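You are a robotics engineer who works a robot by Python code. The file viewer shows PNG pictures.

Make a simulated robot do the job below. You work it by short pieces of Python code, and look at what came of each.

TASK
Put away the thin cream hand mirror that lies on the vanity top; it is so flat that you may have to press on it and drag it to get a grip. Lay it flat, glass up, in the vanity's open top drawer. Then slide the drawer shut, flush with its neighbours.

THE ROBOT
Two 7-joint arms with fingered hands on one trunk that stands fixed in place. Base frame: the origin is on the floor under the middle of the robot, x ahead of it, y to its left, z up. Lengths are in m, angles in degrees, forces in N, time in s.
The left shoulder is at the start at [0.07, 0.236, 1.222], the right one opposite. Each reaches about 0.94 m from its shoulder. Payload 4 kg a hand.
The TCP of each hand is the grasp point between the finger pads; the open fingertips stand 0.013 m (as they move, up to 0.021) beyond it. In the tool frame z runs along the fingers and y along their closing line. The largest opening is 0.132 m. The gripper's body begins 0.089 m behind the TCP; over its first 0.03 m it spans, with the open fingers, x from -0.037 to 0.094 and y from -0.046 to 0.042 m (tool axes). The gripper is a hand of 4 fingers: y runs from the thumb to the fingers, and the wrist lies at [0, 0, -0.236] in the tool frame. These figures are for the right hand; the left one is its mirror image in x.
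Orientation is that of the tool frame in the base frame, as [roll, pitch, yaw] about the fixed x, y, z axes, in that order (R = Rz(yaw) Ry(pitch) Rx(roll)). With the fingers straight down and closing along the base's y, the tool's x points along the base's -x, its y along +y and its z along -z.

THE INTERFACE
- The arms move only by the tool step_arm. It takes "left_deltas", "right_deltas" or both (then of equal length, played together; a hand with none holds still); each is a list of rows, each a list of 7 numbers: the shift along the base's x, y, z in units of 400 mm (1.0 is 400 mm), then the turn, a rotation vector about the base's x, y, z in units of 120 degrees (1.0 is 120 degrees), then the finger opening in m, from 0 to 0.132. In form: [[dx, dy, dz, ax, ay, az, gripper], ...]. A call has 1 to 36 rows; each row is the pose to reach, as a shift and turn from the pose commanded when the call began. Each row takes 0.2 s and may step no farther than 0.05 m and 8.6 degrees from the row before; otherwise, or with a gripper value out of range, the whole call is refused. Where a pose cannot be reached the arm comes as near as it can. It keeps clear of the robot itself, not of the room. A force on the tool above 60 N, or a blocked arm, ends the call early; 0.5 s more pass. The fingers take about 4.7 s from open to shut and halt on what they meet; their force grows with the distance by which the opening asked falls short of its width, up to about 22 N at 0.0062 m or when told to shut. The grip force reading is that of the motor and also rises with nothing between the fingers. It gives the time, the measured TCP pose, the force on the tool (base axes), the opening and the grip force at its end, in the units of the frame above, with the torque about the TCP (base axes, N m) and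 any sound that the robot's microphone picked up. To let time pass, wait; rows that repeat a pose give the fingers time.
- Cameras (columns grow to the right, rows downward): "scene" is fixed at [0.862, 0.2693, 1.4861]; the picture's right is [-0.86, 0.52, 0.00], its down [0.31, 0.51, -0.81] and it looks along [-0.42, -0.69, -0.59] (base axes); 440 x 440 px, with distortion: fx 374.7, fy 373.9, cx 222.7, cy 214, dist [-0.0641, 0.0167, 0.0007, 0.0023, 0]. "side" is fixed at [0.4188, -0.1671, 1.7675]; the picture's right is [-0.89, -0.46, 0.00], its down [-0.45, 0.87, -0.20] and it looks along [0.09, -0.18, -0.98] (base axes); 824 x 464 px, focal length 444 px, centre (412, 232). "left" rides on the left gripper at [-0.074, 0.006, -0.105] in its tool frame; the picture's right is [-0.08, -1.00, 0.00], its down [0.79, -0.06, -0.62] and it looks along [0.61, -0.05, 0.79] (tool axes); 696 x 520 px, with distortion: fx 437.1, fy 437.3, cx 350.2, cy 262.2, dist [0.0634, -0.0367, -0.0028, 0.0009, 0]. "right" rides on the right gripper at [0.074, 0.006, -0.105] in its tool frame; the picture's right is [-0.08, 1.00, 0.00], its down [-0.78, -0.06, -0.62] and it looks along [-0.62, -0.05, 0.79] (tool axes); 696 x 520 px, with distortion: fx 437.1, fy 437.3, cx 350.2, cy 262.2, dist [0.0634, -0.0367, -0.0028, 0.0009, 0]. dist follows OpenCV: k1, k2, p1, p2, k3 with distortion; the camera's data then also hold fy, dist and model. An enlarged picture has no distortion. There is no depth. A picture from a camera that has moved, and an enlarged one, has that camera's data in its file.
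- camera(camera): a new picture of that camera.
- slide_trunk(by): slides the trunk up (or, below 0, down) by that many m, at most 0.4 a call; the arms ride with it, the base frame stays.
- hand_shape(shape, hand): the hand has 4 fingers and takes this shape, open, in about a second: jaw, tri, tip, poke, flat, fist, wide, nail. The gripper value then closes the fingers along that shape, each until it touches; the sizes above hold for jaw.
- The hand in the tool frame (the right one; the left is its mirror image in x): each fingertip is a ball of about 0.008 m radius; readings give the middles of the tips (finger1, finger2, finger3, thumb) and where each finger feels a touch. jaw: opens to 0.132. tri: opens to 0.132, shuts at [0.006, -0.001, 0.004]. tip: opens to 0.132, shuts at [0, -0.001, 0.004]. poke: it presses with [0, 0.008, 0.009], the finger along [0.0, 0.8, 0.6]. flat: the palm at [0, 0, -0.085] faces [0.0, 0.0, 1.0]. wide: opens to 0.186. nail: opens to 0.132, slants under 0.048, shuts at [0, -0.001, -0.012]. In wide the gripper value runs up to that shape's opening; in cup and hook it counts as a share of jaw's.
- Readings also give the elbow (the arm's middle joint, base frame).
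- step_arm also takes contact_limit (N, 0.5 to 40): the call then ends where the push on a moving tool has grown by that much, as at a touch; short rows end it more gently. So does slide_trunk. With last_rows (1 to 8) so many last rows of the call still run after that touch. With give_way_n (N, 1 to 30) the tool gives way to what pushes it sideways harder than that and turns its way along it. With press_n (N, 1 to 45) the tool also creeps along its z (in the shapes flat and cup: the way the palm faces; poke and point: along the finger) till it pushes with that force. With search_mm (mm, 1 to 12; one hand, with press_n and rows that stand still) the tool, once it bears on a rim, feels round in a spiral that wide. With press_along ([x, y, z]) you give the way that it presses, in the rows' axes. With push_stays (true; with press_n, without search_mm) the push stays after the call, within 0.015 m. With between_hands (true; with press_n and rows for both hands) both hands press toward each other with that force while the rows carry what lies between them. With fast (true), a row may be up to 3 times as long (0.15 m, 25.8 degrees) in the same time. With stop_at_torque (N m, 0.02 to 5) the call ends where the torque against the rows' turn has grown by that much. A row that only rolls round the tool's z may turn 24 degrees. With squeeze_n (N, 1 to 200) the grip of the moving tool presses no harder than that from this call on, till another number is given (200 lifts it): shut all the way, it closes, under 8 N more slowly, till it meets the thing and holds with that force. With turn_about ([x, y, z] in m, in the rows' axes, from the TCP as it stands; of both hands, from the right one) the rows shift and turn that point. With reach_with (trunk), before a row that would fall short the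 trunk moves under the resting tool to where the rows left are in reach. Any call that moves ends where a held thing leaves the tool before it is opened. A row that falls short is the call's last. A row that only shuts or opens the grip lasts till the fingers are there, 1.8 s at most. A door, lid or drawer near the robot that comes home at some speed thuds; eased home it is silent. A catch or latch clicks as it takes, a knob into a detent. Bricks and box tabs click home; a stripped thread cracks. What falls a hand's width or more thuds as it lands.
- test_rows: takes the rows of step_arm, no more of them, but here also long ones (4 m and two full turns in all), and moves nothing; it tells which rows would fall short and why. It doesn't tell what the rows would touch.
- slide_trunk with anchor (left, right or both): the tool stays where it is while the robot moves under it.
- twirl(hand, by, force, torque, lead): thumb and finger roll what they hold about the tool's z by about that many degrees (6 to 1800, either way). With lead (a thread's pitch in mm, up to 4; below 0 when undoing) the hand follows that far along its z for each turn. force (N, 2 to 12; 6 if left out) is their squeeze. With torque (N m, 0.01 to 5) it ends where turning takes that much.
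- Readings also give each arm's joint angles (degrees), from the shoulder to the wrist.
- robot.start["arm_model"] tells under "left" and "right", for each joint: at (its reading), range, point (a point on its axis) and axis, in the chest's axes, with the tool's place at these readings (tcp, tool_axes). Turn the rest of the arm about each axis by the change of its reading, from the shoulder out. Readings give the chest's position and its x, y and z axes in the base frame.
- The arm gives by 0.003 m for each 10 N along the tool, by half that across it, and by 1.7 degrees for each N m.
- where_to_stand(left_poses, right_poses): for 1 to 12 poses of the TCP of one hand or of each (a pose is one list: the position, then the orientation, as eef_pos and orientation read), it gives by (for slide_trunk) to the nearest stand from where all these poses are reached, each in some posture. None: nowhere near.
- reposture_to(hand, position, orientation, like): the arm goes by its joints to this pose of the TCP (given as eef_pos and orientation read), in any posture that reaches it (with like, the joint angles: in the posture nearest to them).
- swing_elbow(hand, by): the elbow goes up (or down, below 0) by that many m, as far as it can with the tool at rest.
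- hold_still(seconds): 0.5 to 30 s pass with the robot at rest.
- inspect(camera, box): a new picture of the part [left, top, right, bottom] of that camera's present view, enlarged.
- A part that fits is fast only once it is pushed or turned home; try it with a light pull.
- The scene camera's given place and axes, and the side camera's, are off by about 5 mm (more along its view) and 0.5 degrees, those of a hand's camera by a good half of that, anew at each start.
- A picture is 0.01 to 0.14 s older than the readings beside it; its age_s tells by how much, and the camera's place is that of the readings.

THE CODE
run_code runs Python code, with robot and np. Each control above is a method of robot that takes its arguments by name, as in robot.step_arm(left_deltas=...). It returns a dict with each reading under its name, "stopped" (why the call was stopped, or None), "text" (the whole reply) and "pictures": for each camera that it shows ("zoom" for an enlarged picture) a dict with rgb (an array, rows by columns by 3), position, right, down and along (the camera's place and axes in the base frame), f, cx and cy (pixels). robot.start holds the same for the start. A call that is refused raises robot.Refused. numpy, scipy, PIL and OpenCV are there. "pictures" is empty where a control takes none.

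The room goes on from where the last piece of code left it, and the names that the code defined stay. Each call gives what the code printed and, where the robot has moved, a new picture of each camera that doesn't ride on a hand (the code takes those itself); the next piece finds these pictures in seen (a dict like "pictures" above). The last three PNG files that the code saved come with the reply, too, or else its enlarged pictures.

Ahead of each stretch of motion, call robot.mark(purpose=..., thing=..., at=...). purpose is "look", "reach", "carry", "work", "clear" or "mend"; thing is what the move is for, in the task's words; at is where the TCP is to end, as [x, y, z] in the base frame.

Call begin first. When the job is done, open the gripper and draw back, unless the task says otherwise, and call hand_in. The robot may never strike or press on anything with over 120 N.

Request:
begin()

```text
The code runs in /workdir/runs/start0.
time: 0.0
left_eef_pos: [0.5594, -0.0008, 1.0932]
left_orientation: [179.9, -0.2, 179.9]
left_force: [0.1, 1.2, 0.3]
left_torque: [0.01, -0.01, 0.03]
left_gripper_width: 0.1318
left_gripper_force: 0.0
left_shape: jaw
left_fingertips: [[-0.0229, 0.0741, 0.0046], [-0.0001, 0.0741, 0.005], [0.0227, 0.074, 0.0049], [-0.0004, -0.0759, 0.0038]]
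left_joint angles: [122.6, 2.8, -109.0, 73.9, -83.7, 35.8, -112.4]
left_elbow: [0.3701, 0.2229, 1.402]
right_eef_pos: [0.3294, -0.4402, 1.0685]
right_orientation: [179.9, -0.2, -179.9]
right_force: [0.6, 0.6, 0.3]
right_torque: [-0.01, 0.0, 0.0]
right_gripper_width: 0.132
right_gripper_force: 0.0
right_shape: jaw
right_fingertips: [[0.0227, 0.074, 0.0052], [0.0012, 0.074, 0.0051], [-0.0229, 0.0746, 0.0056], [-0.0008, -0.0751, 0.0037]]
right_joint angles: [14.3, 129.4, -9.1, 131.1, -68.3, 33.1, 39.3]
right_elbow: [0.0465, -0.5094, 1.4399]
trunk travel left (down, up): [-0.702, 0.238]
chest position: [0.0018, -0.0001, 1.2235]
chest axes: [[1.0, 0.0004, -0.0014], [-0.0004, 1.0, 0.0008], [0.0014, -0.0008, 1.0]]
at 0 s; pictures: scene, side
```

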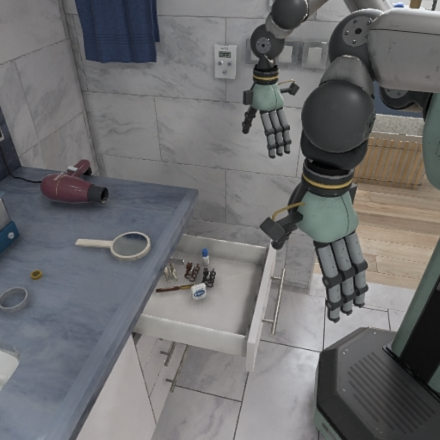

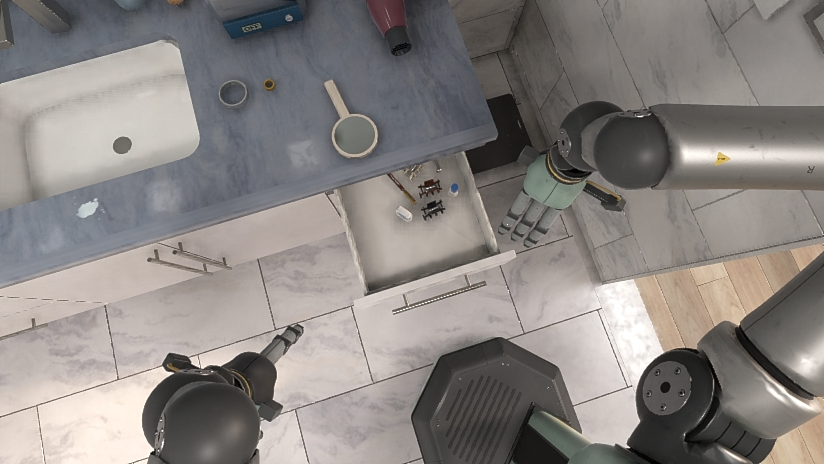

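```python
import numpy as np, cv2
from PIL import Image
print(robot.start.keys())
for k,v in robot.start['pictures'].items():
    print(k, {kk:(vv if kk!='rgb' else vv.shape) for kk,vv in v.items()})
print(robot.start['arm_model'])
z1=robot.inspect(camera='side', box=[300,60,420,180])
z2=robot.inspect(camera='scene', box=[60,195,170,305])
z3=robot.inspect(camera='side', box=[320,120,540,340])
for z in (z1,z2,z3):
    print(z['text']); print({kk:(vv if kk!='rgb' else vv.shape) for kk,vv in z['pictures']['zoom'].items()})
```

```text
dict_keys(['stopped', 'text', 'time', 'left_eef_pos', 'left_orientation', 'left_force', 'left_torque', 'left_gripper_width', 'left_gripper_force', 'left_shape', 'left_fingertips', 'left_joint angles', 'left_elbow', 'right_eef_pos', 'right_orientation', 'right_force', 'right_torque', 'right_gripper_width', 'right_gripper_force', 'right_shape', 'right_fingertips', 'right_joint angles', 'right_elbow', 'trunk travel left (down, up)', 'chest position', 'chest axes', 'pictures', 'arm_model'])
scene {'position': array([0.862 , 0.2693, 1.4861]), 'right': array([-0.8556,  0.5176,  0.    ]), 'down': array([ 0.3067,  0.5069, -0.8056]), 'along': array([-0.417 , -0.6893, -0.5924]), 'f': 374.7, 'cx': 222.7, 'cy': 214.0, 'fy': 373.9, 'dist': array([-0.0641,  0.0167,  0.0007,  0.0023,  0.    ]), 'model': 'radial', 'age_s': 0.085, 'rgb': (440, 440, 3)}
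right {'position': array([ 0.2554, -0.435 ,  1.174 ]), 'right': array([0.0757, 0.9972, 0.0023]), 'down': array([ 0.7856, -0.0611,  0.6157]), 'along': array([ 0.614 , -0.0448, -0.788 ]), 'f': 437.1, 'cx': 350.2, 'cy': 262.2, 'fy': 437.3, 'dist': array([ 0.0634, -0.0367, -0.0028,  0.0009,  0.    ]), 'model': 'radial', 'age_s': 0.047, 'rgb': (520, 696, 3)}
left {'position': array([0.6353, 0.004 , 1.1995]), 'right': array([ 7.870e-02, -9.969e-01, -7.000e-04]), 'down': array([-0.7838, -0.0624,  0.6179]), 'along': array([-0.616 , -0.048 , -0.7863]), 'f': 437.1, 'cx': 350.2, 'cy': 262.2, 'fy': 437.3, 'dist': array([ 0.0634, -0.0367, -0.0028,  0.0009,  0.    ]), 'model': 'radial', 'age_s': 0.025, 'rgb': (520, 696, 3)}
side {'position': array([ 0.4188, -0.1671,  1.7675]), 'right': array([-0.8879, -0.4601,  0.    ]), 'down': array([-0.4508,  0.8699, -0.2002]), 'along': array([ 0.0921, -0.1778, -0.9798]), 'f': 443.8, 'cx': 412.0, 'cy': 232.0, 'age_s': 0.08, 'rgb': (464, 824, 3)}
{'left': {'at': [122.56, 2.8, -108.96, 73.86, -83.66, 35.83, -112.42], 'range': [[-66.0, 170.0], [-23.0, 147.0], [-147.0, 147.0], [2.0, 144.0], [-84.0, 84.0], [-115.0, 115.0], [-172.0, 172.0]], 'point': [[0.0683, 0.1633, -0.001], [0.0683, 0.2365, -0.0011], [0.156, 0.2416, 0.0551], [0.3672, 0.2239, 0.1783], [0.5138, -0.0168, 0.1719], [0.5564, 0.0007, 0.1083], [0.5564, 0.0007, 0.0533]], 'axis': [[0.0, -1.0, 0.0008], [-0.5394, 0.0007, 0.8421], [-0.8411, -0.0492, -0.5387], [0.4968, 0.3238, -0.8052], [-0.7484, -0.3099, -0.5864], [-0.3818, 0.9242, -0.0011], [-0.0015, 0.0006, 1.0]], 'slides': [False, False, False, False, False, False, False], 'tcp': [0.5567, 0.0006, -0.128], 'tool_axes': [[-1.0, -0.0004, -0.0015], [-0.0004, 1.0, -0.0006], [0.0015, -0.0006, -1.0]]}, 'right': {'at': [14.33, 129.4, -9.08, 131.1, -68.34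, 33.12, 39.27], 'range': [[-66.0, 170.0], [-23.0, 147.0], [-147.0, 147.0], [2.0, 144.0], [-84.0, 84.0], [-115.0, 115.0], [-172.0, 172.0]], 'point': [[0.0683, -0.1613, -0.0007], [0.0683, -0.2345, -0.0007], [0.0519, -0.315, 0.0635], [0.0444, -0.5059, 0.2171], [0.2985, -0.4051, 0.1479], [0.3257, -0.4384, 0.0823], [0.3258, -0.4384, 0.0273]], 'axis': [[0.0, -1.0, 0.0008], [-0.9685, -0.0002, -0.2489], [-0.158, -0.7722, 0.6154], [-0.0371, 0.6274, 0.7778], [0.5296, -0.6477, 0.5478], [0.7739, 0.6333, 0.0007], [0.0016, -0.0008, -1.0]], 'slides': [False, False, False, False, False, False, False], 'tcp': [0.3261, -0.4386, -0.1541], 'tool_axes': [[-1.0, -0.0004, -0.0016], [-0.0004, 1.0, -0.0008], [0.0016, -0.0008, -1.0]]}}
3.87 times; it has an f, cx and cy of its own
{'position': array([ 0.4188, -0.1671,  1.7675]), 'right': array([-0.8879, -0.4601,  0.    ]), 'down': array([-0.4508,  0.8699, -0.2002]), 'along': array([ 0.0921, -0.1778, -0.9798]), 'f': 1716.0, 'cx': 613.1, 'cy': 665.1, 'age_s': 0.08, 'rgb': (464, 824, 3)}
3.89 times; it has an f, cx and cy of its own
{'position': array([0.862 , 0.2693, 1.4861]), 'right': array([-0.8556,  0.5176,  0.    ]), 'down': array([ 0.3067,  0.5069, -0.8056]), 'along': array([-0.417 , -0.6893, -0.5924]), 'f': 1459.3, 'cx': 645.6, 'cy': 77.0, 'age_s': 0.085, 'rgb': (440, 440, 3)}
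2.11 times; it has an f, cx and cy of its own
{'position': array([ 0.4188, -0.1671,  1.7675]), 'right': array([-0.8879, -0.4601,  0.    ]), 'down': array([-0.4508,  0.8699, -0.2002]), 'along': array([ 0.0921, -0.1778, -0.9798]), 'f': 936.0, 'cx': 374.0, 'cy': 236.2, 'age_s': 0.08, 'rgb': (464, 824, 3)}
at 0 s; pictures: 002_zoom.png, 003_zoom.png, 004_zoom.png
```

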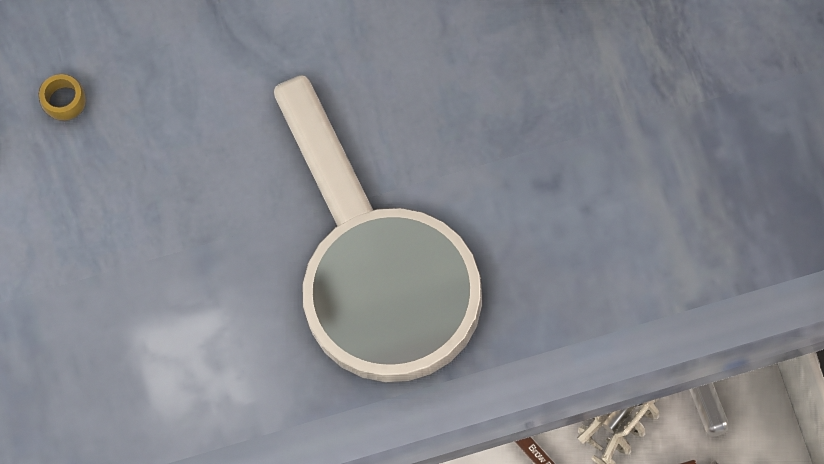

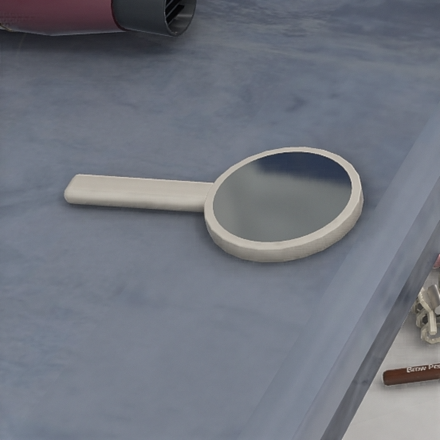

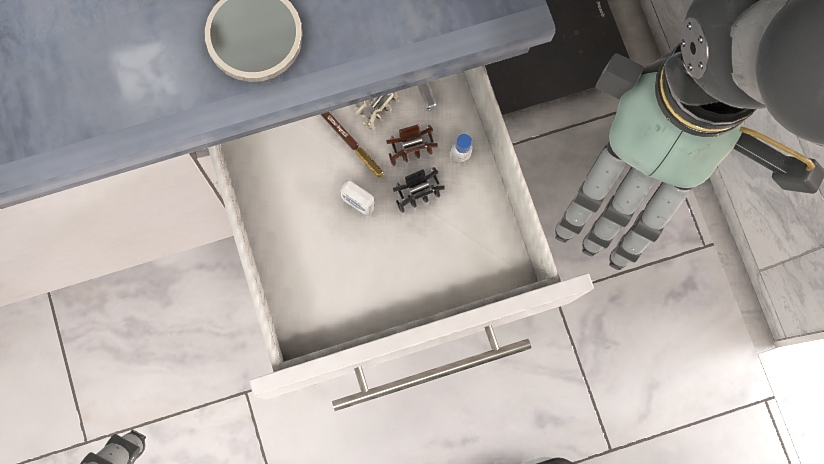

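```python
Z={'side_m':z1['pictures']['zoom'],'scene_m':z2['pictures']['zoom'],'side_d':z3['pictures']['zoom']}
Z['scene_d']=robot.inspect(camera='scene', box=[125,215,300,390])['pictures']['zoom']
Z['right0']=robot.camera(camera='right')['pictures']['right']
Z['left0']=robot.camera(camera='left')['pictures']['left']
def save(p,name,s=1):
    im=Image.fromarray(np.asarray(p['rgb'] if isinstance(p,dict) else p).astype(np.uint8))
    if s!=1: im=im.resize((int(im.width*s),int(im.height*s)),Image.LANCZOS)
    im.save(name)
save(Z['scene_d'],'a.png',2); save(Z['right0'],'b.png',1.5); save(Z['left0'],'c.png')
```

```text
at 0 s; pictures: a.png, b.png, c.png
```

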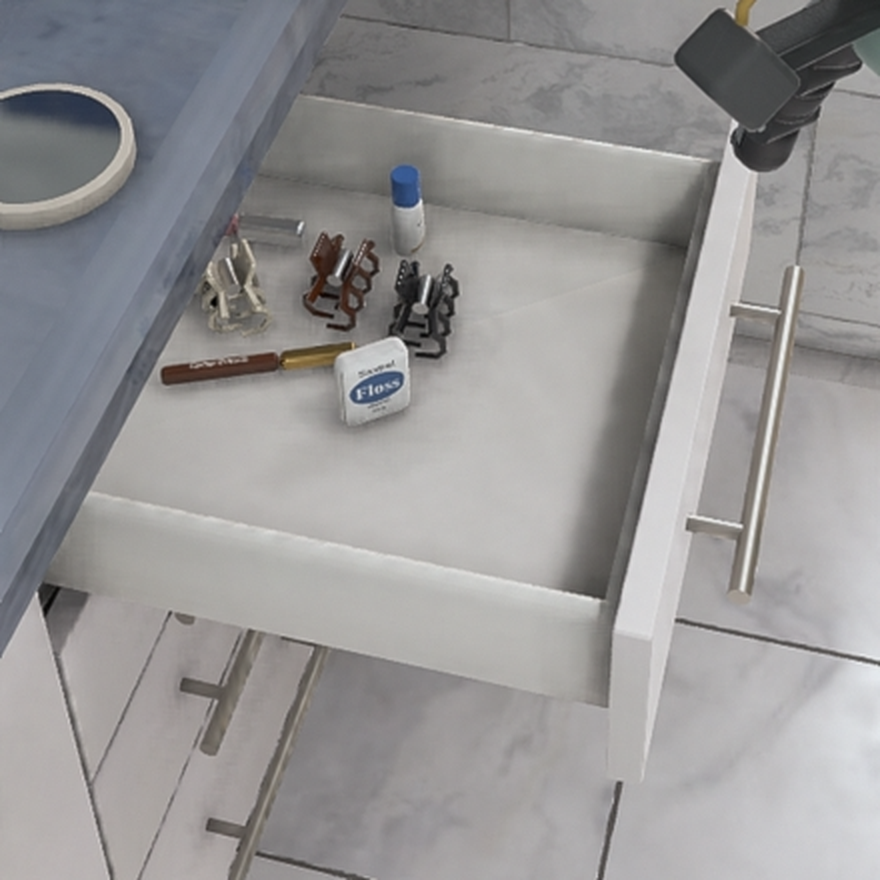

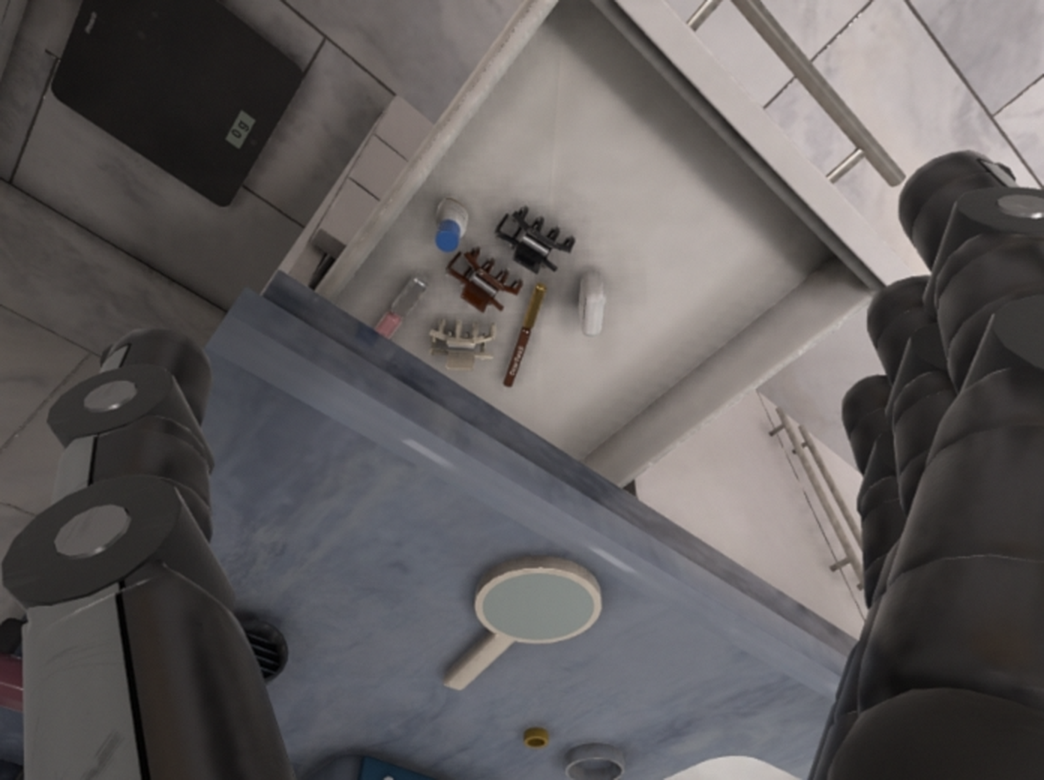

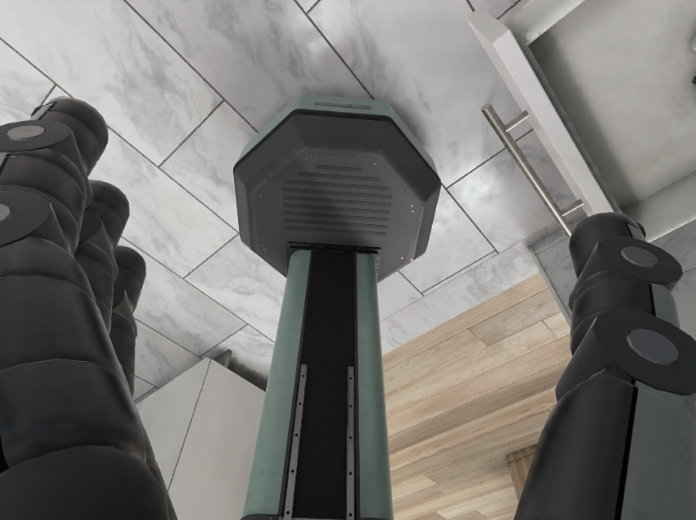

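```python
def ray(p,u,v):
    f=p['f']; fy=p.get('fy',f)
    if 'dist' in p and p['dist'] is not None:
        K=np.array([[f,0,p['cx']],[0,fy,p['cy']],[0,0,1.]])
        x,y=cv2.undistortPoints(np.array([[[u,v]]],float),K,np.array(p['dist'],float))[0,0]
    else:
        x,y=(u-p['cx'])/f,(v-p['cy'])/fy
    d=np.array(p['along'])+x*np.array(p['right'])+y*np.array(p['down'])
    return np.array(p['position'],float),d/np.linalg.norm(d)
def proj(p,P):
    P=np.atleast_2d(P)-p['position']
    c=np.stack([P@p['right'],P@p['down'],P@p['along']],1)
    f=p['f']; fy=p.get('fy',f)
    K=np.array([[f,0,p['cx']],[0,fy,p['cy']],[0,0,1.]])
    d=np.array(p['dist'],float) if 'dist' in p else np.zeros(5)
    return cv2.projectPoints(c,np.zeros(3),np.zeros(3),K,d)[0][:,0]
def tri(obs):
    A=np.zeros((3,3));b=np.zeros(3);rs=[]
    for p,u,v in obs:
        o,d=ray(p,u,v);M=np.eye(3)-np.outer(d,d);A+=M;b+=M@o;rs.append((o,M))
    X=np.linalg.solve(A,b)
    return X,[round(float(np.linalg.norm(M@(X-o)))*1000,1) for o,M in rs]
def onz(p,u,v,z):
    o,d=ray(p,u,v); return o+d*(z-o[2])/d[2]
np.set_printoptions(precision=4,suppress=True)
Z['r_m']=robot.inspect(camera='right', box=[280,350,420,470])['pictures']['zoom']
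Z['r_d']=robot.inspect(camera='right', box=[220,100,440,290])['pictures']['zoom']
Z['scene_m6']=robot.inspect(camera='scene', box=[72,208,156,288])['pictures']['zoom']
save(Z['r_m'],'a.png',1.5); save(Z['r_d'],'b.png',1.5); save(Z['scene_m6'],'c.png',2)
```

```text
at 0 s; pictures: a.png, b.png, c.png
```

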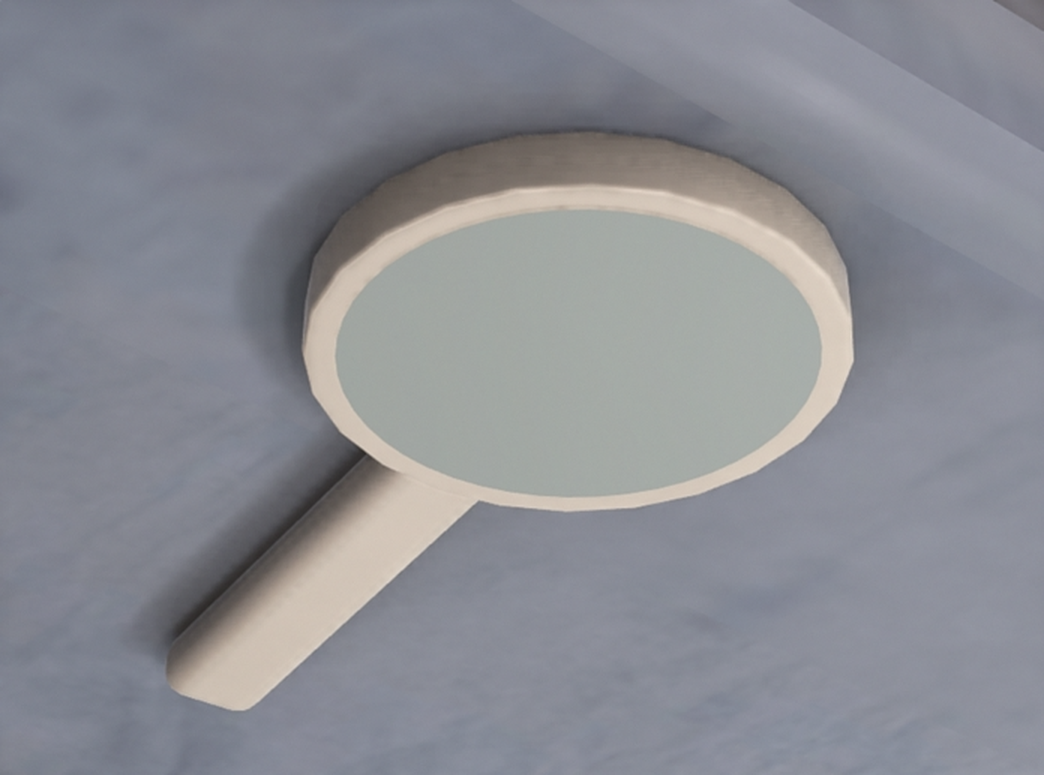

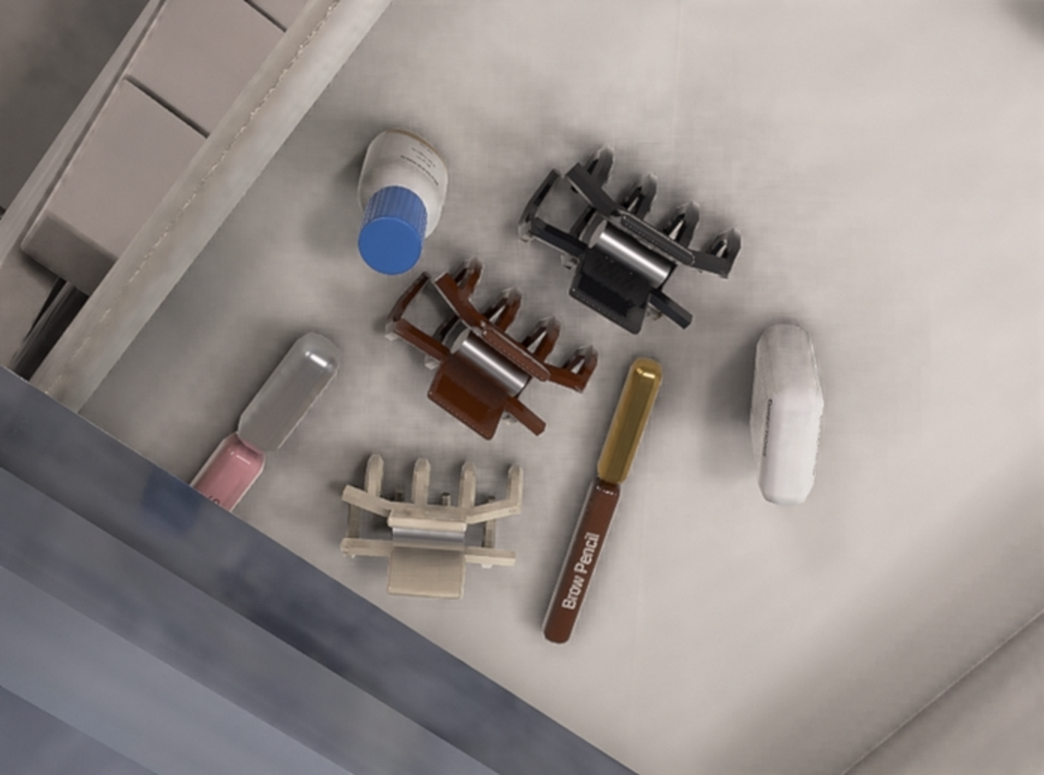

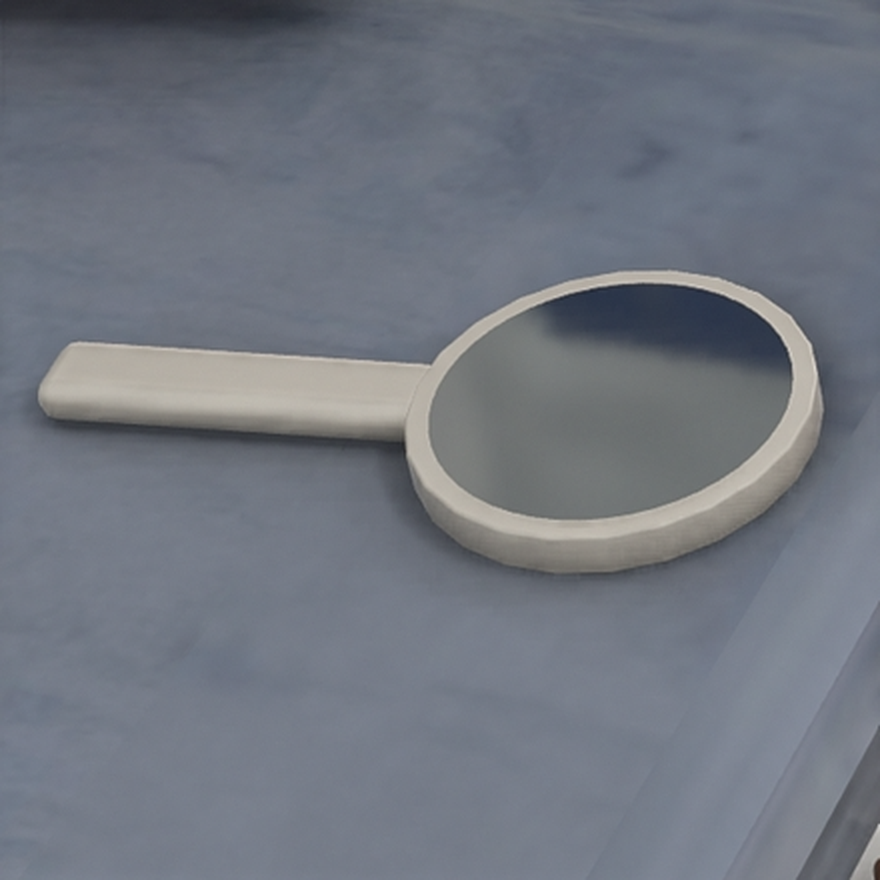

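```python
sm,rm,cm=Z['side_m'],Z['r_m'],Z['scene_m6']
sd,cd,r0,rd=Z['side_d'],Z['scene_d'],Z['right0'],Z['r_d']
def S(p,u,v,s): return (p,(u+.5)/s-.5,(v+.5)/s-.5)
pts={
'glass c':[S(sm,391.5,290.5,1),S(rm,578.5,353,1.5),S(cm,610,401,2)],
'handle end':[S(sm,290,81,1),S(rm,212,700,1.5),S(cm,62,366,2)],
'handle root':[S(sm,354,217,1),S(rm,437,487,1.5),S(cm,420,387,2)],
'blue cap':[S(sd,464,141,1),S(rd,390,244,1.5),S(cd,405,173,2)],
'pencil gold':[S(sd,381,174,1),S(rd,647,362,1.5),S(cd,354,349,2)],
'floss top':[S(sd,358,193,1),S(rd,790,448,1.5),S(cd,369,347,2)],
'bar left':[S(sd,333,406,1),S(r0,898,181,1.5),S(cd,740,597,2)],
'bar right':[S(sd,529,344,1),S(cd,794,269,2)],
'front TL outer':[S(sd,253,394,1),S(cd,652,640,2)],
'front TL inner':[S(sd,250,380,1),S(cd,613,631,2)],
'front TR inner':[S(sd,589,274,1),S(cd,733,121,2)],
'floor FR':[S(sd,533,264,1),S(cd,687,247,2)],
'floor FL':[S(sd,280,340,1),S(r0,833,256,1.5)],
'wall top FL':[S(sd,279,366,1),S(cd,608,601,2),S(r0,872,291,1.5)],
'wall top FR':[S(sd,553,279,1),S(cd,718,162,2)],
}
for k,o in pts.items(): print(k,*tri(o))
```

```text
glass c [ 0.7017 -0.4578  0.874 ] [8.4, 1.8, 7.1]
handle end [ 0.8131 -0.5406  0.8754] [9.4, 1.7, 8.0]
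handle root [ 0.7404 -0.4864  0.8751] [9.0, 1.9, 7.9]
blue cap [ 0.4677 -0.5068  0.7106] [9.3, 3.2, 8.9]
pencil gold [ 0.5419 -0.4397  0.6534] [10.2, 3.0, 8.9]
floss top [ 0.5508 -0.397   0.6982] [9.1, 3.3, 7.5]
bar left [ 0.4629 -0.1647  0.6785] [8.9, 3.3, 9.3]
bar right [ 0.299  -0.3259  0.6946] [7.9, 7.9]
front TL outer [ 0.5441 -0.1324  0.7483] [8.9, 8.9]
front TL inner [ 0.5553 -0.145   0.7473] [7.4, 7.4]
front TR inner [ 0.2768 -0.4212  0.7329] [8.3, 8.3]
floor FR [ 0.3252 -0.4124  0.6586] [18.3, 18.3]
floor FL [ 0.5527 -0.1959  0.6433] [16.9, 16.9]
wall top FL [ 0.5363 -0.1776  0.7121] [7.9, 8.7, 4.0]
wall top FR [ 0.309  -0.3965  0.7324] [9.9, 9.9]
at 0 s; pictures: none, as the robot has not moved
```

```python
from scipy.spatial.transform import Rotation as Rot
def RR(o): return Rot.from_euler('xyz',o,degrees=True).as_matrix()
st=robot.start
def tips(s,h): return np.array(s[h+'_eef_pos'])+np.array(s[h+'_fingertips'])@RR(s[h+'_orientation']).T
print(tips(st,'right'),tips(st,'left'))
Z['side_rh']=robot.inspect(camera='side', box=[470,150,590,270])['pictures']['zoom']
Z['side_lh']=robot.inspect(camera='side', box=[260,260,420,370])['pictures']['zoom']
Z['scene_rh']=robot.inspect(camera='scene', box=[225,85,305,165])['pictures']['zoom']
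Z['scene_lh']=robot.inspect(camera='scene', box=[305,255,385,335])['pictures']['zoom']
def draw(p,P,s=1,r=None,col=(255,0,0),im=None):
    if im is None: im=cv2.resize(np.ascontiguousarray(p['rgb']).astype(np.uint8),None,fx=s,fy=s,interpolation=cv2.INTER_CUBIC)
    P=np.atleast_2d(P)
    for X,(u,v) in zip(P,proj(p,P)):
        if abs(u)>1e4 or abs(v)>1e4: continue
        c=(int(round((u+.5)*s-.5)),int(round((v+.5)*s-.5)))
        cv2.circle(im,c,1,col,-1)
        if r: cv2.circle(im,c,max(1,int(r*p['f']*s/((X-p['position'])@p['along']))),col,1)
    return im
T=np.vstack([tips(st,'right'),tips(st,'left')])
save(draw(Z['side_rh'],T,1.5,.008),'a.png');save(draw(Z['side_lh'],T,1.5,.008),'b.png')
save(np.hstack([draw(Z['scene_rh'],T,1.5,.008),draw(Z['scene_lh'],T,1.5,.008)]),'c.png')
```

```text
[[ 0.3066 -0.3662  1.0635]
 [ 0.3281 -0.3662  1.0635]
 [ 0.3522 -0.3656  1.063 ]
 [ 0.3303 -0.5153  1.0647]] [[ 0.5824  0.0733  1.0886]
 [ 0.5596  0.0733  1.0883]
 [ 0.5368  0.0732  1.0885]
 [ 0.5597 -0.0767  1.0893]]
at 0 s; pictures: a.png, b.png, c.png
```

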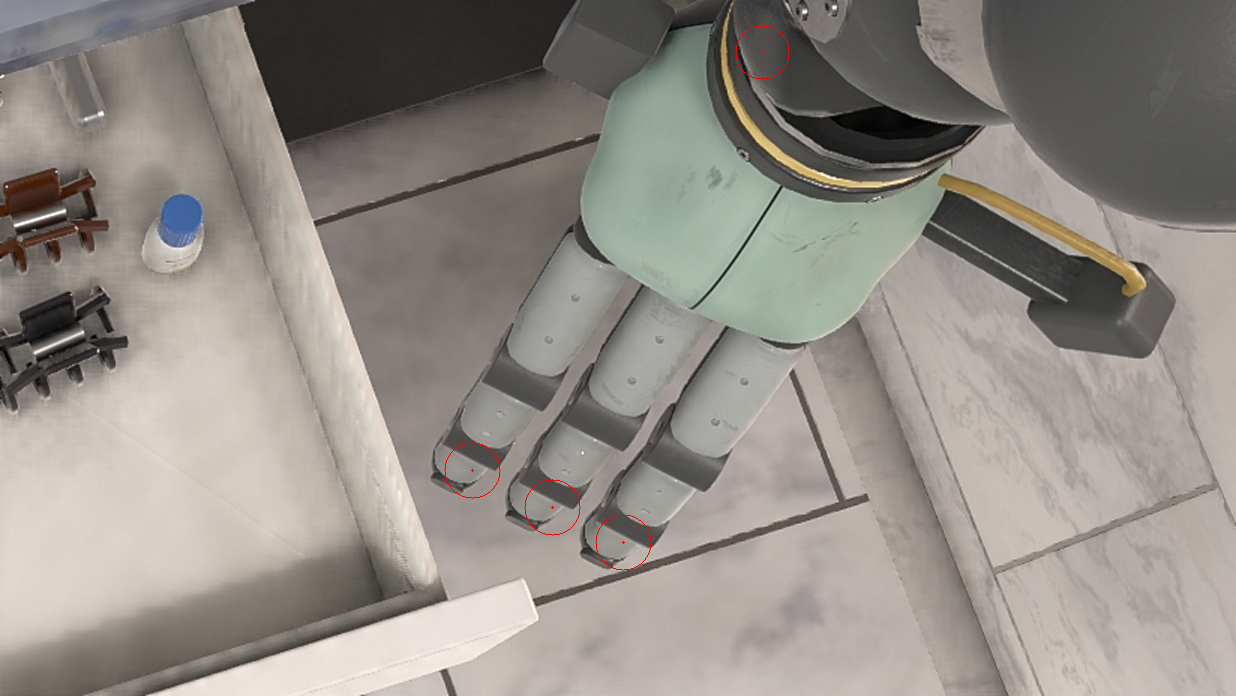

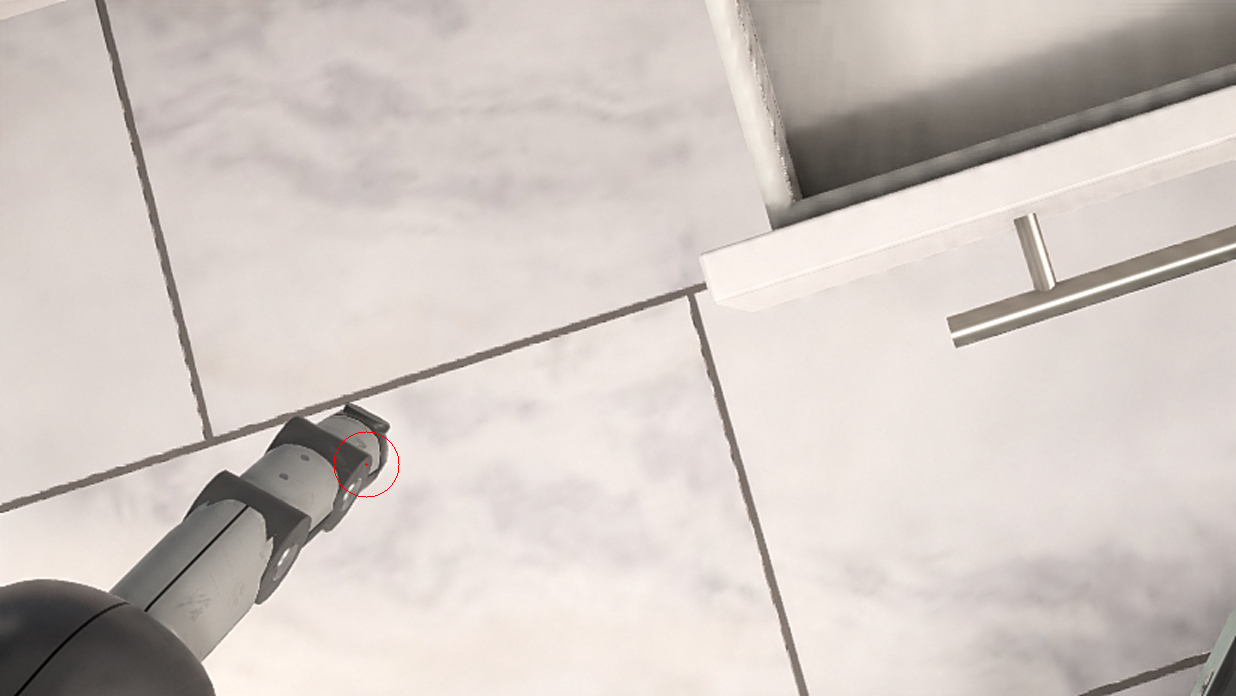

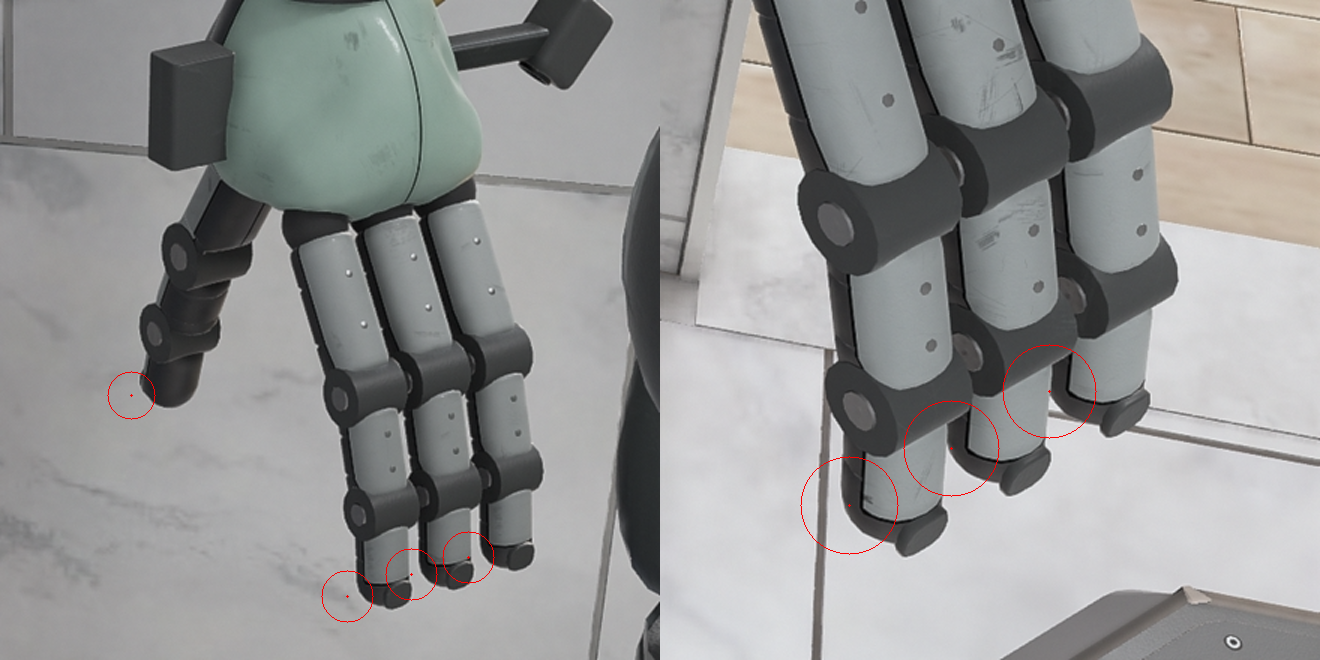

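```python
from scipy.optimize import least_squares
def camname(p):
    for k,v in st['pictures'].items():
        if k in('scene','side') and np.linalg.norm(v['position']-p['position'])<1e-3: return k
    return p.get('hand','right')
Z['left0']['hand']='left'
CN=['scene','side','right','left']
cor={k:np.zeros(6) for k in CN}
def C(p,c=None):
    c=(c or cor)[camname(p)]
    M=np.stack([p['right'],p['down'],p['along']],1)
    M2=M@Rot.from_rotvec(c[3:]).as_matrix()
    q=dict(p); q['position']=np.array(p['position'])+M@c[:3]; q['right'],q['down'],q['along']=M2.T
    return q
srh,slh,crh,clh=Z['side_rh'],Z['side_lh'],Z['scene_rh'],Z['scene_lh']
known=[(T[3],S(crh,169,381,1.5)),(T[2],S(crh,381,580,1.5)),(T[1],S(crh,443,561,1.5)),(T[0],S(crh,505,544,1.5)),
(T[4],S(clh,230,499,1.5)),(T[5],S(clh,335,440,1.5)),(T[6],S(clh,438,382,1.5)),
(T[2],S(srh,462,457,1.5)),(T[1],S(srh,537,495,1.5)),(T[0],S(srh,612,533,1.5)),(T[7],S(slh,354,447,1.5))]
l0=Z['left0']
P2={k:pts[k] for k in['glass c','handle end','handle root','blue cap','pencil gold','floss top']}
P2['bar left']=[S(slh,952,333,1.5),S(r0,898,181,1.5),S(cd,740,597,2),S(l0,486,107,1)]
P2['bar right']=pts['bar right']
P2['front TL outer']=[S(slh,716,304,1.5),S(cd,652,640,2)]
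P2['front TL inner']=[S(slh,700,256,1.5),S(cd,613,631,2)]
P2['front BL outer']=[S(slh,750,311,1.5),S(cd,643,783,2)]
def BA(P2,known):
    names=list(P2)
    x0=np.concatenate([np.zeros(24)]+[tri(P2[k])[0] for k in names])
    def res(x):
        c={k:x[6*i:6*i+6] for i,k in enumerate(CN)}
        r=[]
        for k in CN:
            s=1 if k in('scene','side') else .55
            r+=list(c[k]/(s*np.array([.005,.005,.008,.0087,.0087,.0087])))
        def e(X,o,sig):
            oo,d=ray(C(o[0],c),o[1],o[2]); v=X-oo; return list((v-d*(v@d))/sig)
        for X,o in known: r+=e(X,o,.0015)
        for i,k in enumerate(names):
            for o in P2[k]: r+=e(x[24+3*i:27+3*i],o,.0012)
        return np.array(r)
    s=least_squares(res,x0,loss='soft_l1',f_scale=2)
    return {k:s.x[6*i:6*i+6] for i,k in enumerate(CN)}
cor=BA(P2,known)
print({k:(v[:3]*1000,np.degrees(v[3:])) for k,v in cor.items()})
def triC(o): return tri([(C(p),u,v) for p,u,v in o])
for k,o in {**pts,**P2}.items(): print(k,*triC(o))
```

```text
{'scene': (array([-2.1334, -2.0473, -0.7614]), array([-0.3492, -0.548 ,  0.1685])), 'side': (array([-1.0994,  2.9747,  0.8813]), array([-0.0452,  0.3251, -0.2081])), 'right': (array([-0.7591,  0.4163,  1.3492]), array([-0.0328, -0.058 ,  0.0837])), 'left': (array([-1.7372,  0.7289,  1.9719]), array([-0.0909, -0.1808, -0.0326]))}
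glass c [ 0.7064 -0.4604  0.8689] [0.4, 0.2, 0.3]
handle end [ 0.8188 -0.5437  0.8702] [1.2, 0.7, 0.9]
handle root [ 0.7454 -0.4892  0.8699] [0.3, 0.4, 0.5]
blue cap [ 0.4713 -0.5116  0.7007] [0.3, 0.5, 0.3]
pencil gold [ 0.5459 -0.4435  0.6442] [0.6, 0.7, 0.2]
floss top [ 0.5546 -0.4     0.6903] [1.0, 0.8, 1.4]
bar left [ 0.465  -0.1663  0.6722] [0.5, 0.6, 0.6, 0.4]
bar right [ 0.2965 -0.3344  0.6761] [0.4, 0.4]
front TL outer [ 0.543  -0.136   0.7322] [0.4, 0.4]
front TL inner [ 0.5564 -0.1485  0.7337] [0.5, 0.5]
front TR inner [ 0.2743 -0.4314  0.7147] [0.0, 0.0]
floor FR [ 0.3229 -0.4234  0.6373] [9.9, 9.9]
floor FL [ 0.5483 -0.1974  0.6476] [12.8, 12.8]
wall top FL [ 0.5388 -0.179   0.7063] [1.9, 0.5, 2.0]
wall top FR [ 0.307  -0.406   0.7146] [1.7, 1.7]
front BL outer [ 0.5433 -0.136   0.6111] [0.6, 0.6]
at 0 s; pictures: none, as the robot has not moved
```

```python
U=np.array([1,1,0])/2**.5; N=np.array([1,-1,0])/2**.5; ZZ=np.array([0,0,1.])
def V(P): P=np.array(P); return np.stack([P@U,P@N,P[...,2]],-1)
def W(u,n,z): return u*U+n*N+z*ZZ
for k,o in {**pts,**P2}.items(): print(k,V(triC(o)[0]))
def ortho(p,z,u0,u1,n0,n1,res=.0005,grid=.02):
    us=np.arange(u1,u0,-res); ns=np.arange(n1,n0,-res)
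    uu,nn=np.meshgrid(us,ns)
    P=uu[...,None]*U+nn[...,None]*N+z*ZZ
    uv=proj(C(p),P.reshape(-1,3)).reshape(len(ns),len(us),2).astype(np.float32)
    im=cv2.remap(np.ascontiguousarray(p['rgb']).astype(np.uint8),uv[...,0],uv[...,1],cv2.INTER_CUBIC)
    ov=im.copy()
    for u in np.arange(np.ceil(u0/grid)*grid,u1,grid):
        x=int(round((u1-u)/res)); cv2.line(ov,(x,0),(x,len(ns)),(0,255,0),1); cv2.putText(im,'%d'%round(u*1000),(x+1,10),0,.33,(255,0,0),1);cv2.putText(ov,'%d'%round(u*1000),(x+1,10),0,.33,(255,0,0),1)
    for n in np.arange(np.ceil(n0/grid)*grid,n1,grid):
        y=int(round((n1-n)/res)); cv2.line(ov,(0,y),(len(us),y),(0,255,0),1); cv2.putText(im,'%d'%round(n*1000),(0,y-1),0,.33,(255,0,0),1);cv2.putText(ov,'%d'%round(n*1000),(0,y-1),0,.33,(255,0,0),1)
    return cv2.addWeighted(im,.75,ov,.25,0)
save(np.hstack([ortho(p,.870,.10,.26,.72,1.0,.00035) for p in (sm,rm,cm)]),'a.png')
save(np.hstack([ortho(p,.640,-.14,.32,.42,.84,.0007,.04) for p in (sd,r0)]),'b.png')
save(np.hstack([ortho(p,.710,-.14,.32,.42,.84,.0007,.04) for p in (cd,r0)]),'c.png')
```

```text
glass c [0.1739 0.825  0.8689]
handle end [0.1945 0.9635 0.8702]
handle root [0.1812 0.873  0.8699]
blue cap [-0.0285  0.695   0.7007]
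pencil gold [0.0724 0.6996 0.6442]
floss top [0.1093 0.675  0.6903]
bar left [0.2112 0.4464 0.6722]
bar right [-0.0268  0.4461  0.6761]
front TL outer [0.2878 0.4801 0.7322]
front TL inner [0.2884 0.4984 0.7337]
front TR inner [-0.1111  0.499   0.7147]
floor FR [-0.0711  0.5277  0.6373]
floor FL [0.2482 0.5273 0.6476]
wall top FL [0.2545 0.5076 0.7063]
wall top FR [-0.0701  0.5042  0.7146]
front BL outer [0.288  0.4803 0.6111]
at 0 s; pictures: a.png, b.png, c.png
```

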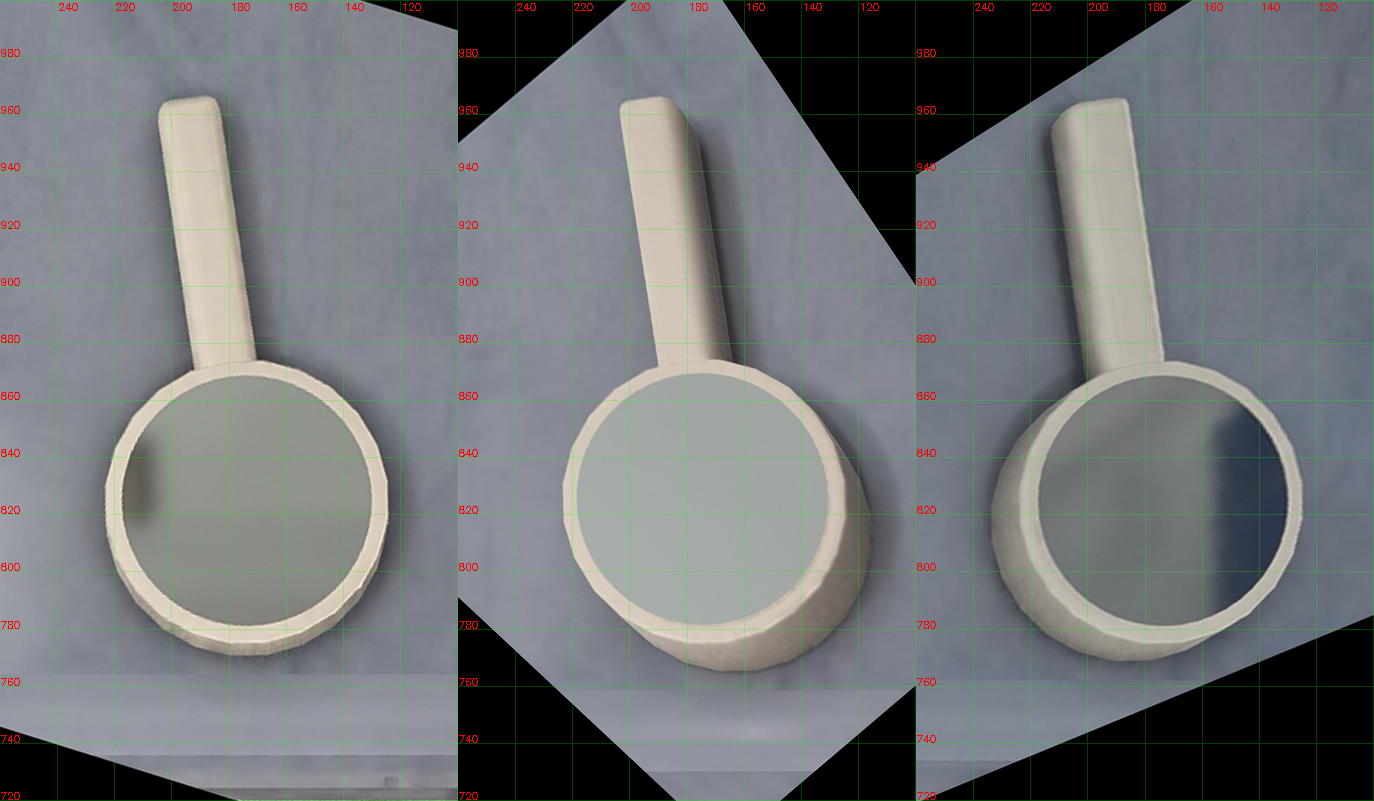

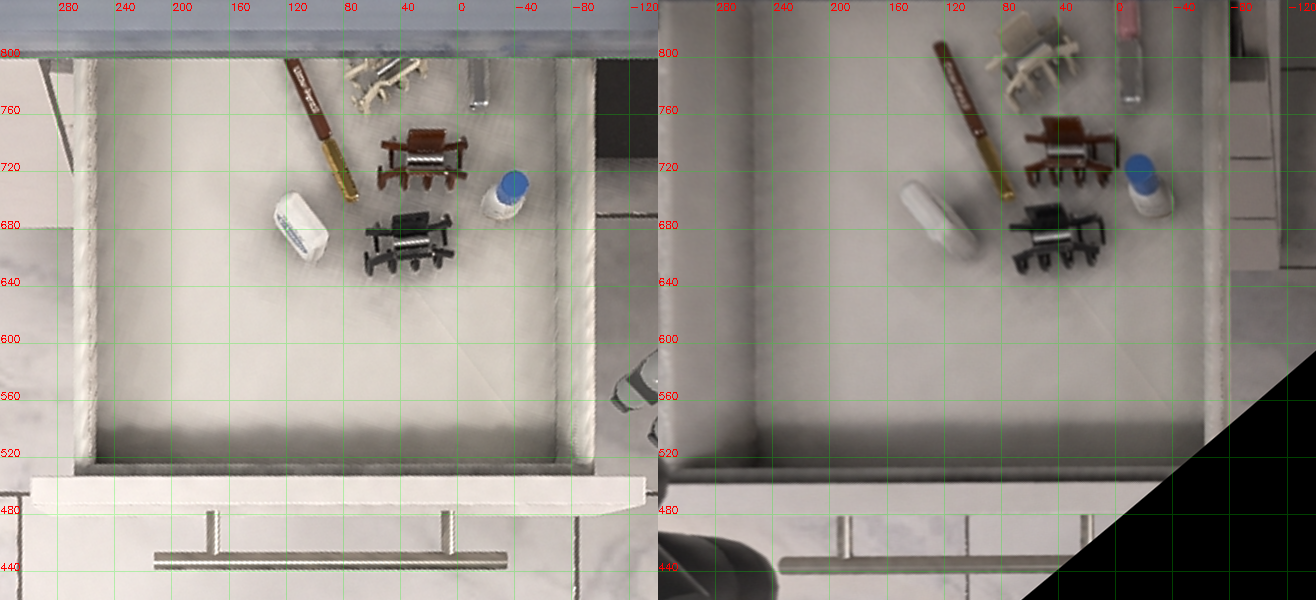

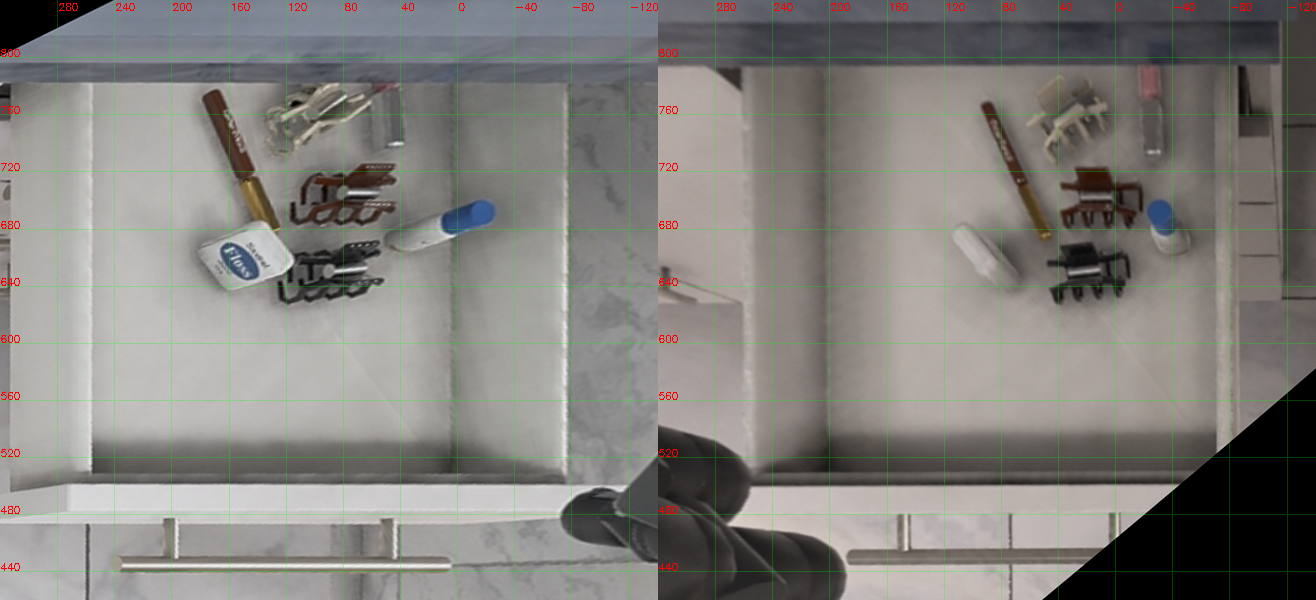

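```python
def circ(c,r,z,k=72): 
    a=np.linspace(0,2*np.pi,k,endpoint=False); return np.stack([c[0]+r*np.cos(a),c[1]+r*np.sin(a),np.full(k,z)],1)
Mc=triC(pts['glass c'])[0]
ims=[]
for p,s in((rm,1.5),(cm,2)):
    im=draw(C(p),circ(Mc,.049,.870),s); im=draw(C(p),circ(Mc,.049,.858),s,col=(0,0,255),im=im); ims.append(im)
save(ims[0],'a.png');save(ims[1],'b.png')
def Rdown(yawdeg): # tool y at this azimuth in base
    a=np.radians(yawdeg); y=np.array([np.cos(a),np.sin(a),0]); z=-ZZ; return np.stack([np.cross(y,z),y,z],1)
def row(p0,R0,p,R,g):
    return list((np.array(p)-p0)/.4)+list(Rot.from_matrix(R@R0.T).as_rotvec(degrees=True)/120)+[g]
def eul(R): return list(Rot.from_matrix(R).as_euler('xyz',degrees=True))
p0=np.array(st['right_eef_pos']);R0=RR(st['right_orientation'])
for az in (90,70,53.5,35):
    r=robot.test_rows(right_deltas=[row(p0,R0,[Mc[0],Mc[1],.95],Rdown(az),.12),row(p0,R0,[Mc[0],Mc[1],.871],Rdown(az),.12)])
    print(az,r['text'])
    print(robot.where_to_stand(right_poses=[[Mc[0],Mc[1],.871]+eul(Rdown(az))])['text'])
```

```text
90 right hand would fall short: row 1, 2 (row 1: joint 1, 2 at its end (1 is at the shoulder); short by 0.057 m and 0.0 degrees; another posture of the arm reaches the last pose; with reach_with the robot looks for a place from which the rows are in reach)
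right fingertips at the last pose, as now bent (base frame): [[0.682, -0.386, 0.866], [0.705, -0.386, 0.866], [0.728, -0.386, 0.866], [0.705, -0.535, 0.867]]
by: None
70 right hand would fall short: row 1, 2 (row 1: joint 1, 2 at its end (1 is at the shoulder); short by 0.058 m and 3.0 degrees; another posture of the arm reaches the last pose; with reach_with the robot looks for a place from which the rows are in reach)
right fingertips at the last pose, as now bent (base frame): [[0.709, -0.382, 0.866], [0.73, -0.39, 0.866], [0.752, -0.398, 0.866], [0.679, -0.53, 0.867]]
by: None
53.5 right hand would fall short: row 1, 2 (row 1: joint 1, 2 at its end (1 is at the shoulder); short by 0.058 m and 6.0 degrees; another posture of the arm reaches the last pose; with reach_with the robot looks for a place from which the rows are in reach)
right fingertips at the last pose, as now bent (base frame): [[0.731, -0.387, 0.866], [0.749, -0.4, 0.866], [0.768, -0.414, 0.866], [0.66, -0.52, 0.867]]
by: None
35 right hand would fall short: row 1, 2 (row 1: joint 1, 2 at its end (1 is at the shoulder); short by 0.059 m and 8.0 degrees; another posture of the arm reaches the last pose; with reach_with the robot looks for a place from which the rows are in reach)
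right fingertips at the last pose, as now bent (base frame): [[0.752, -0.398, 0.866], [0.766, -0.417, 0.866], [0.779, -0.436, 0.866], [0.643, -0.503, 0.867]]
by: None
at 0 s; pictures: scene, side, a.png, b.png
```

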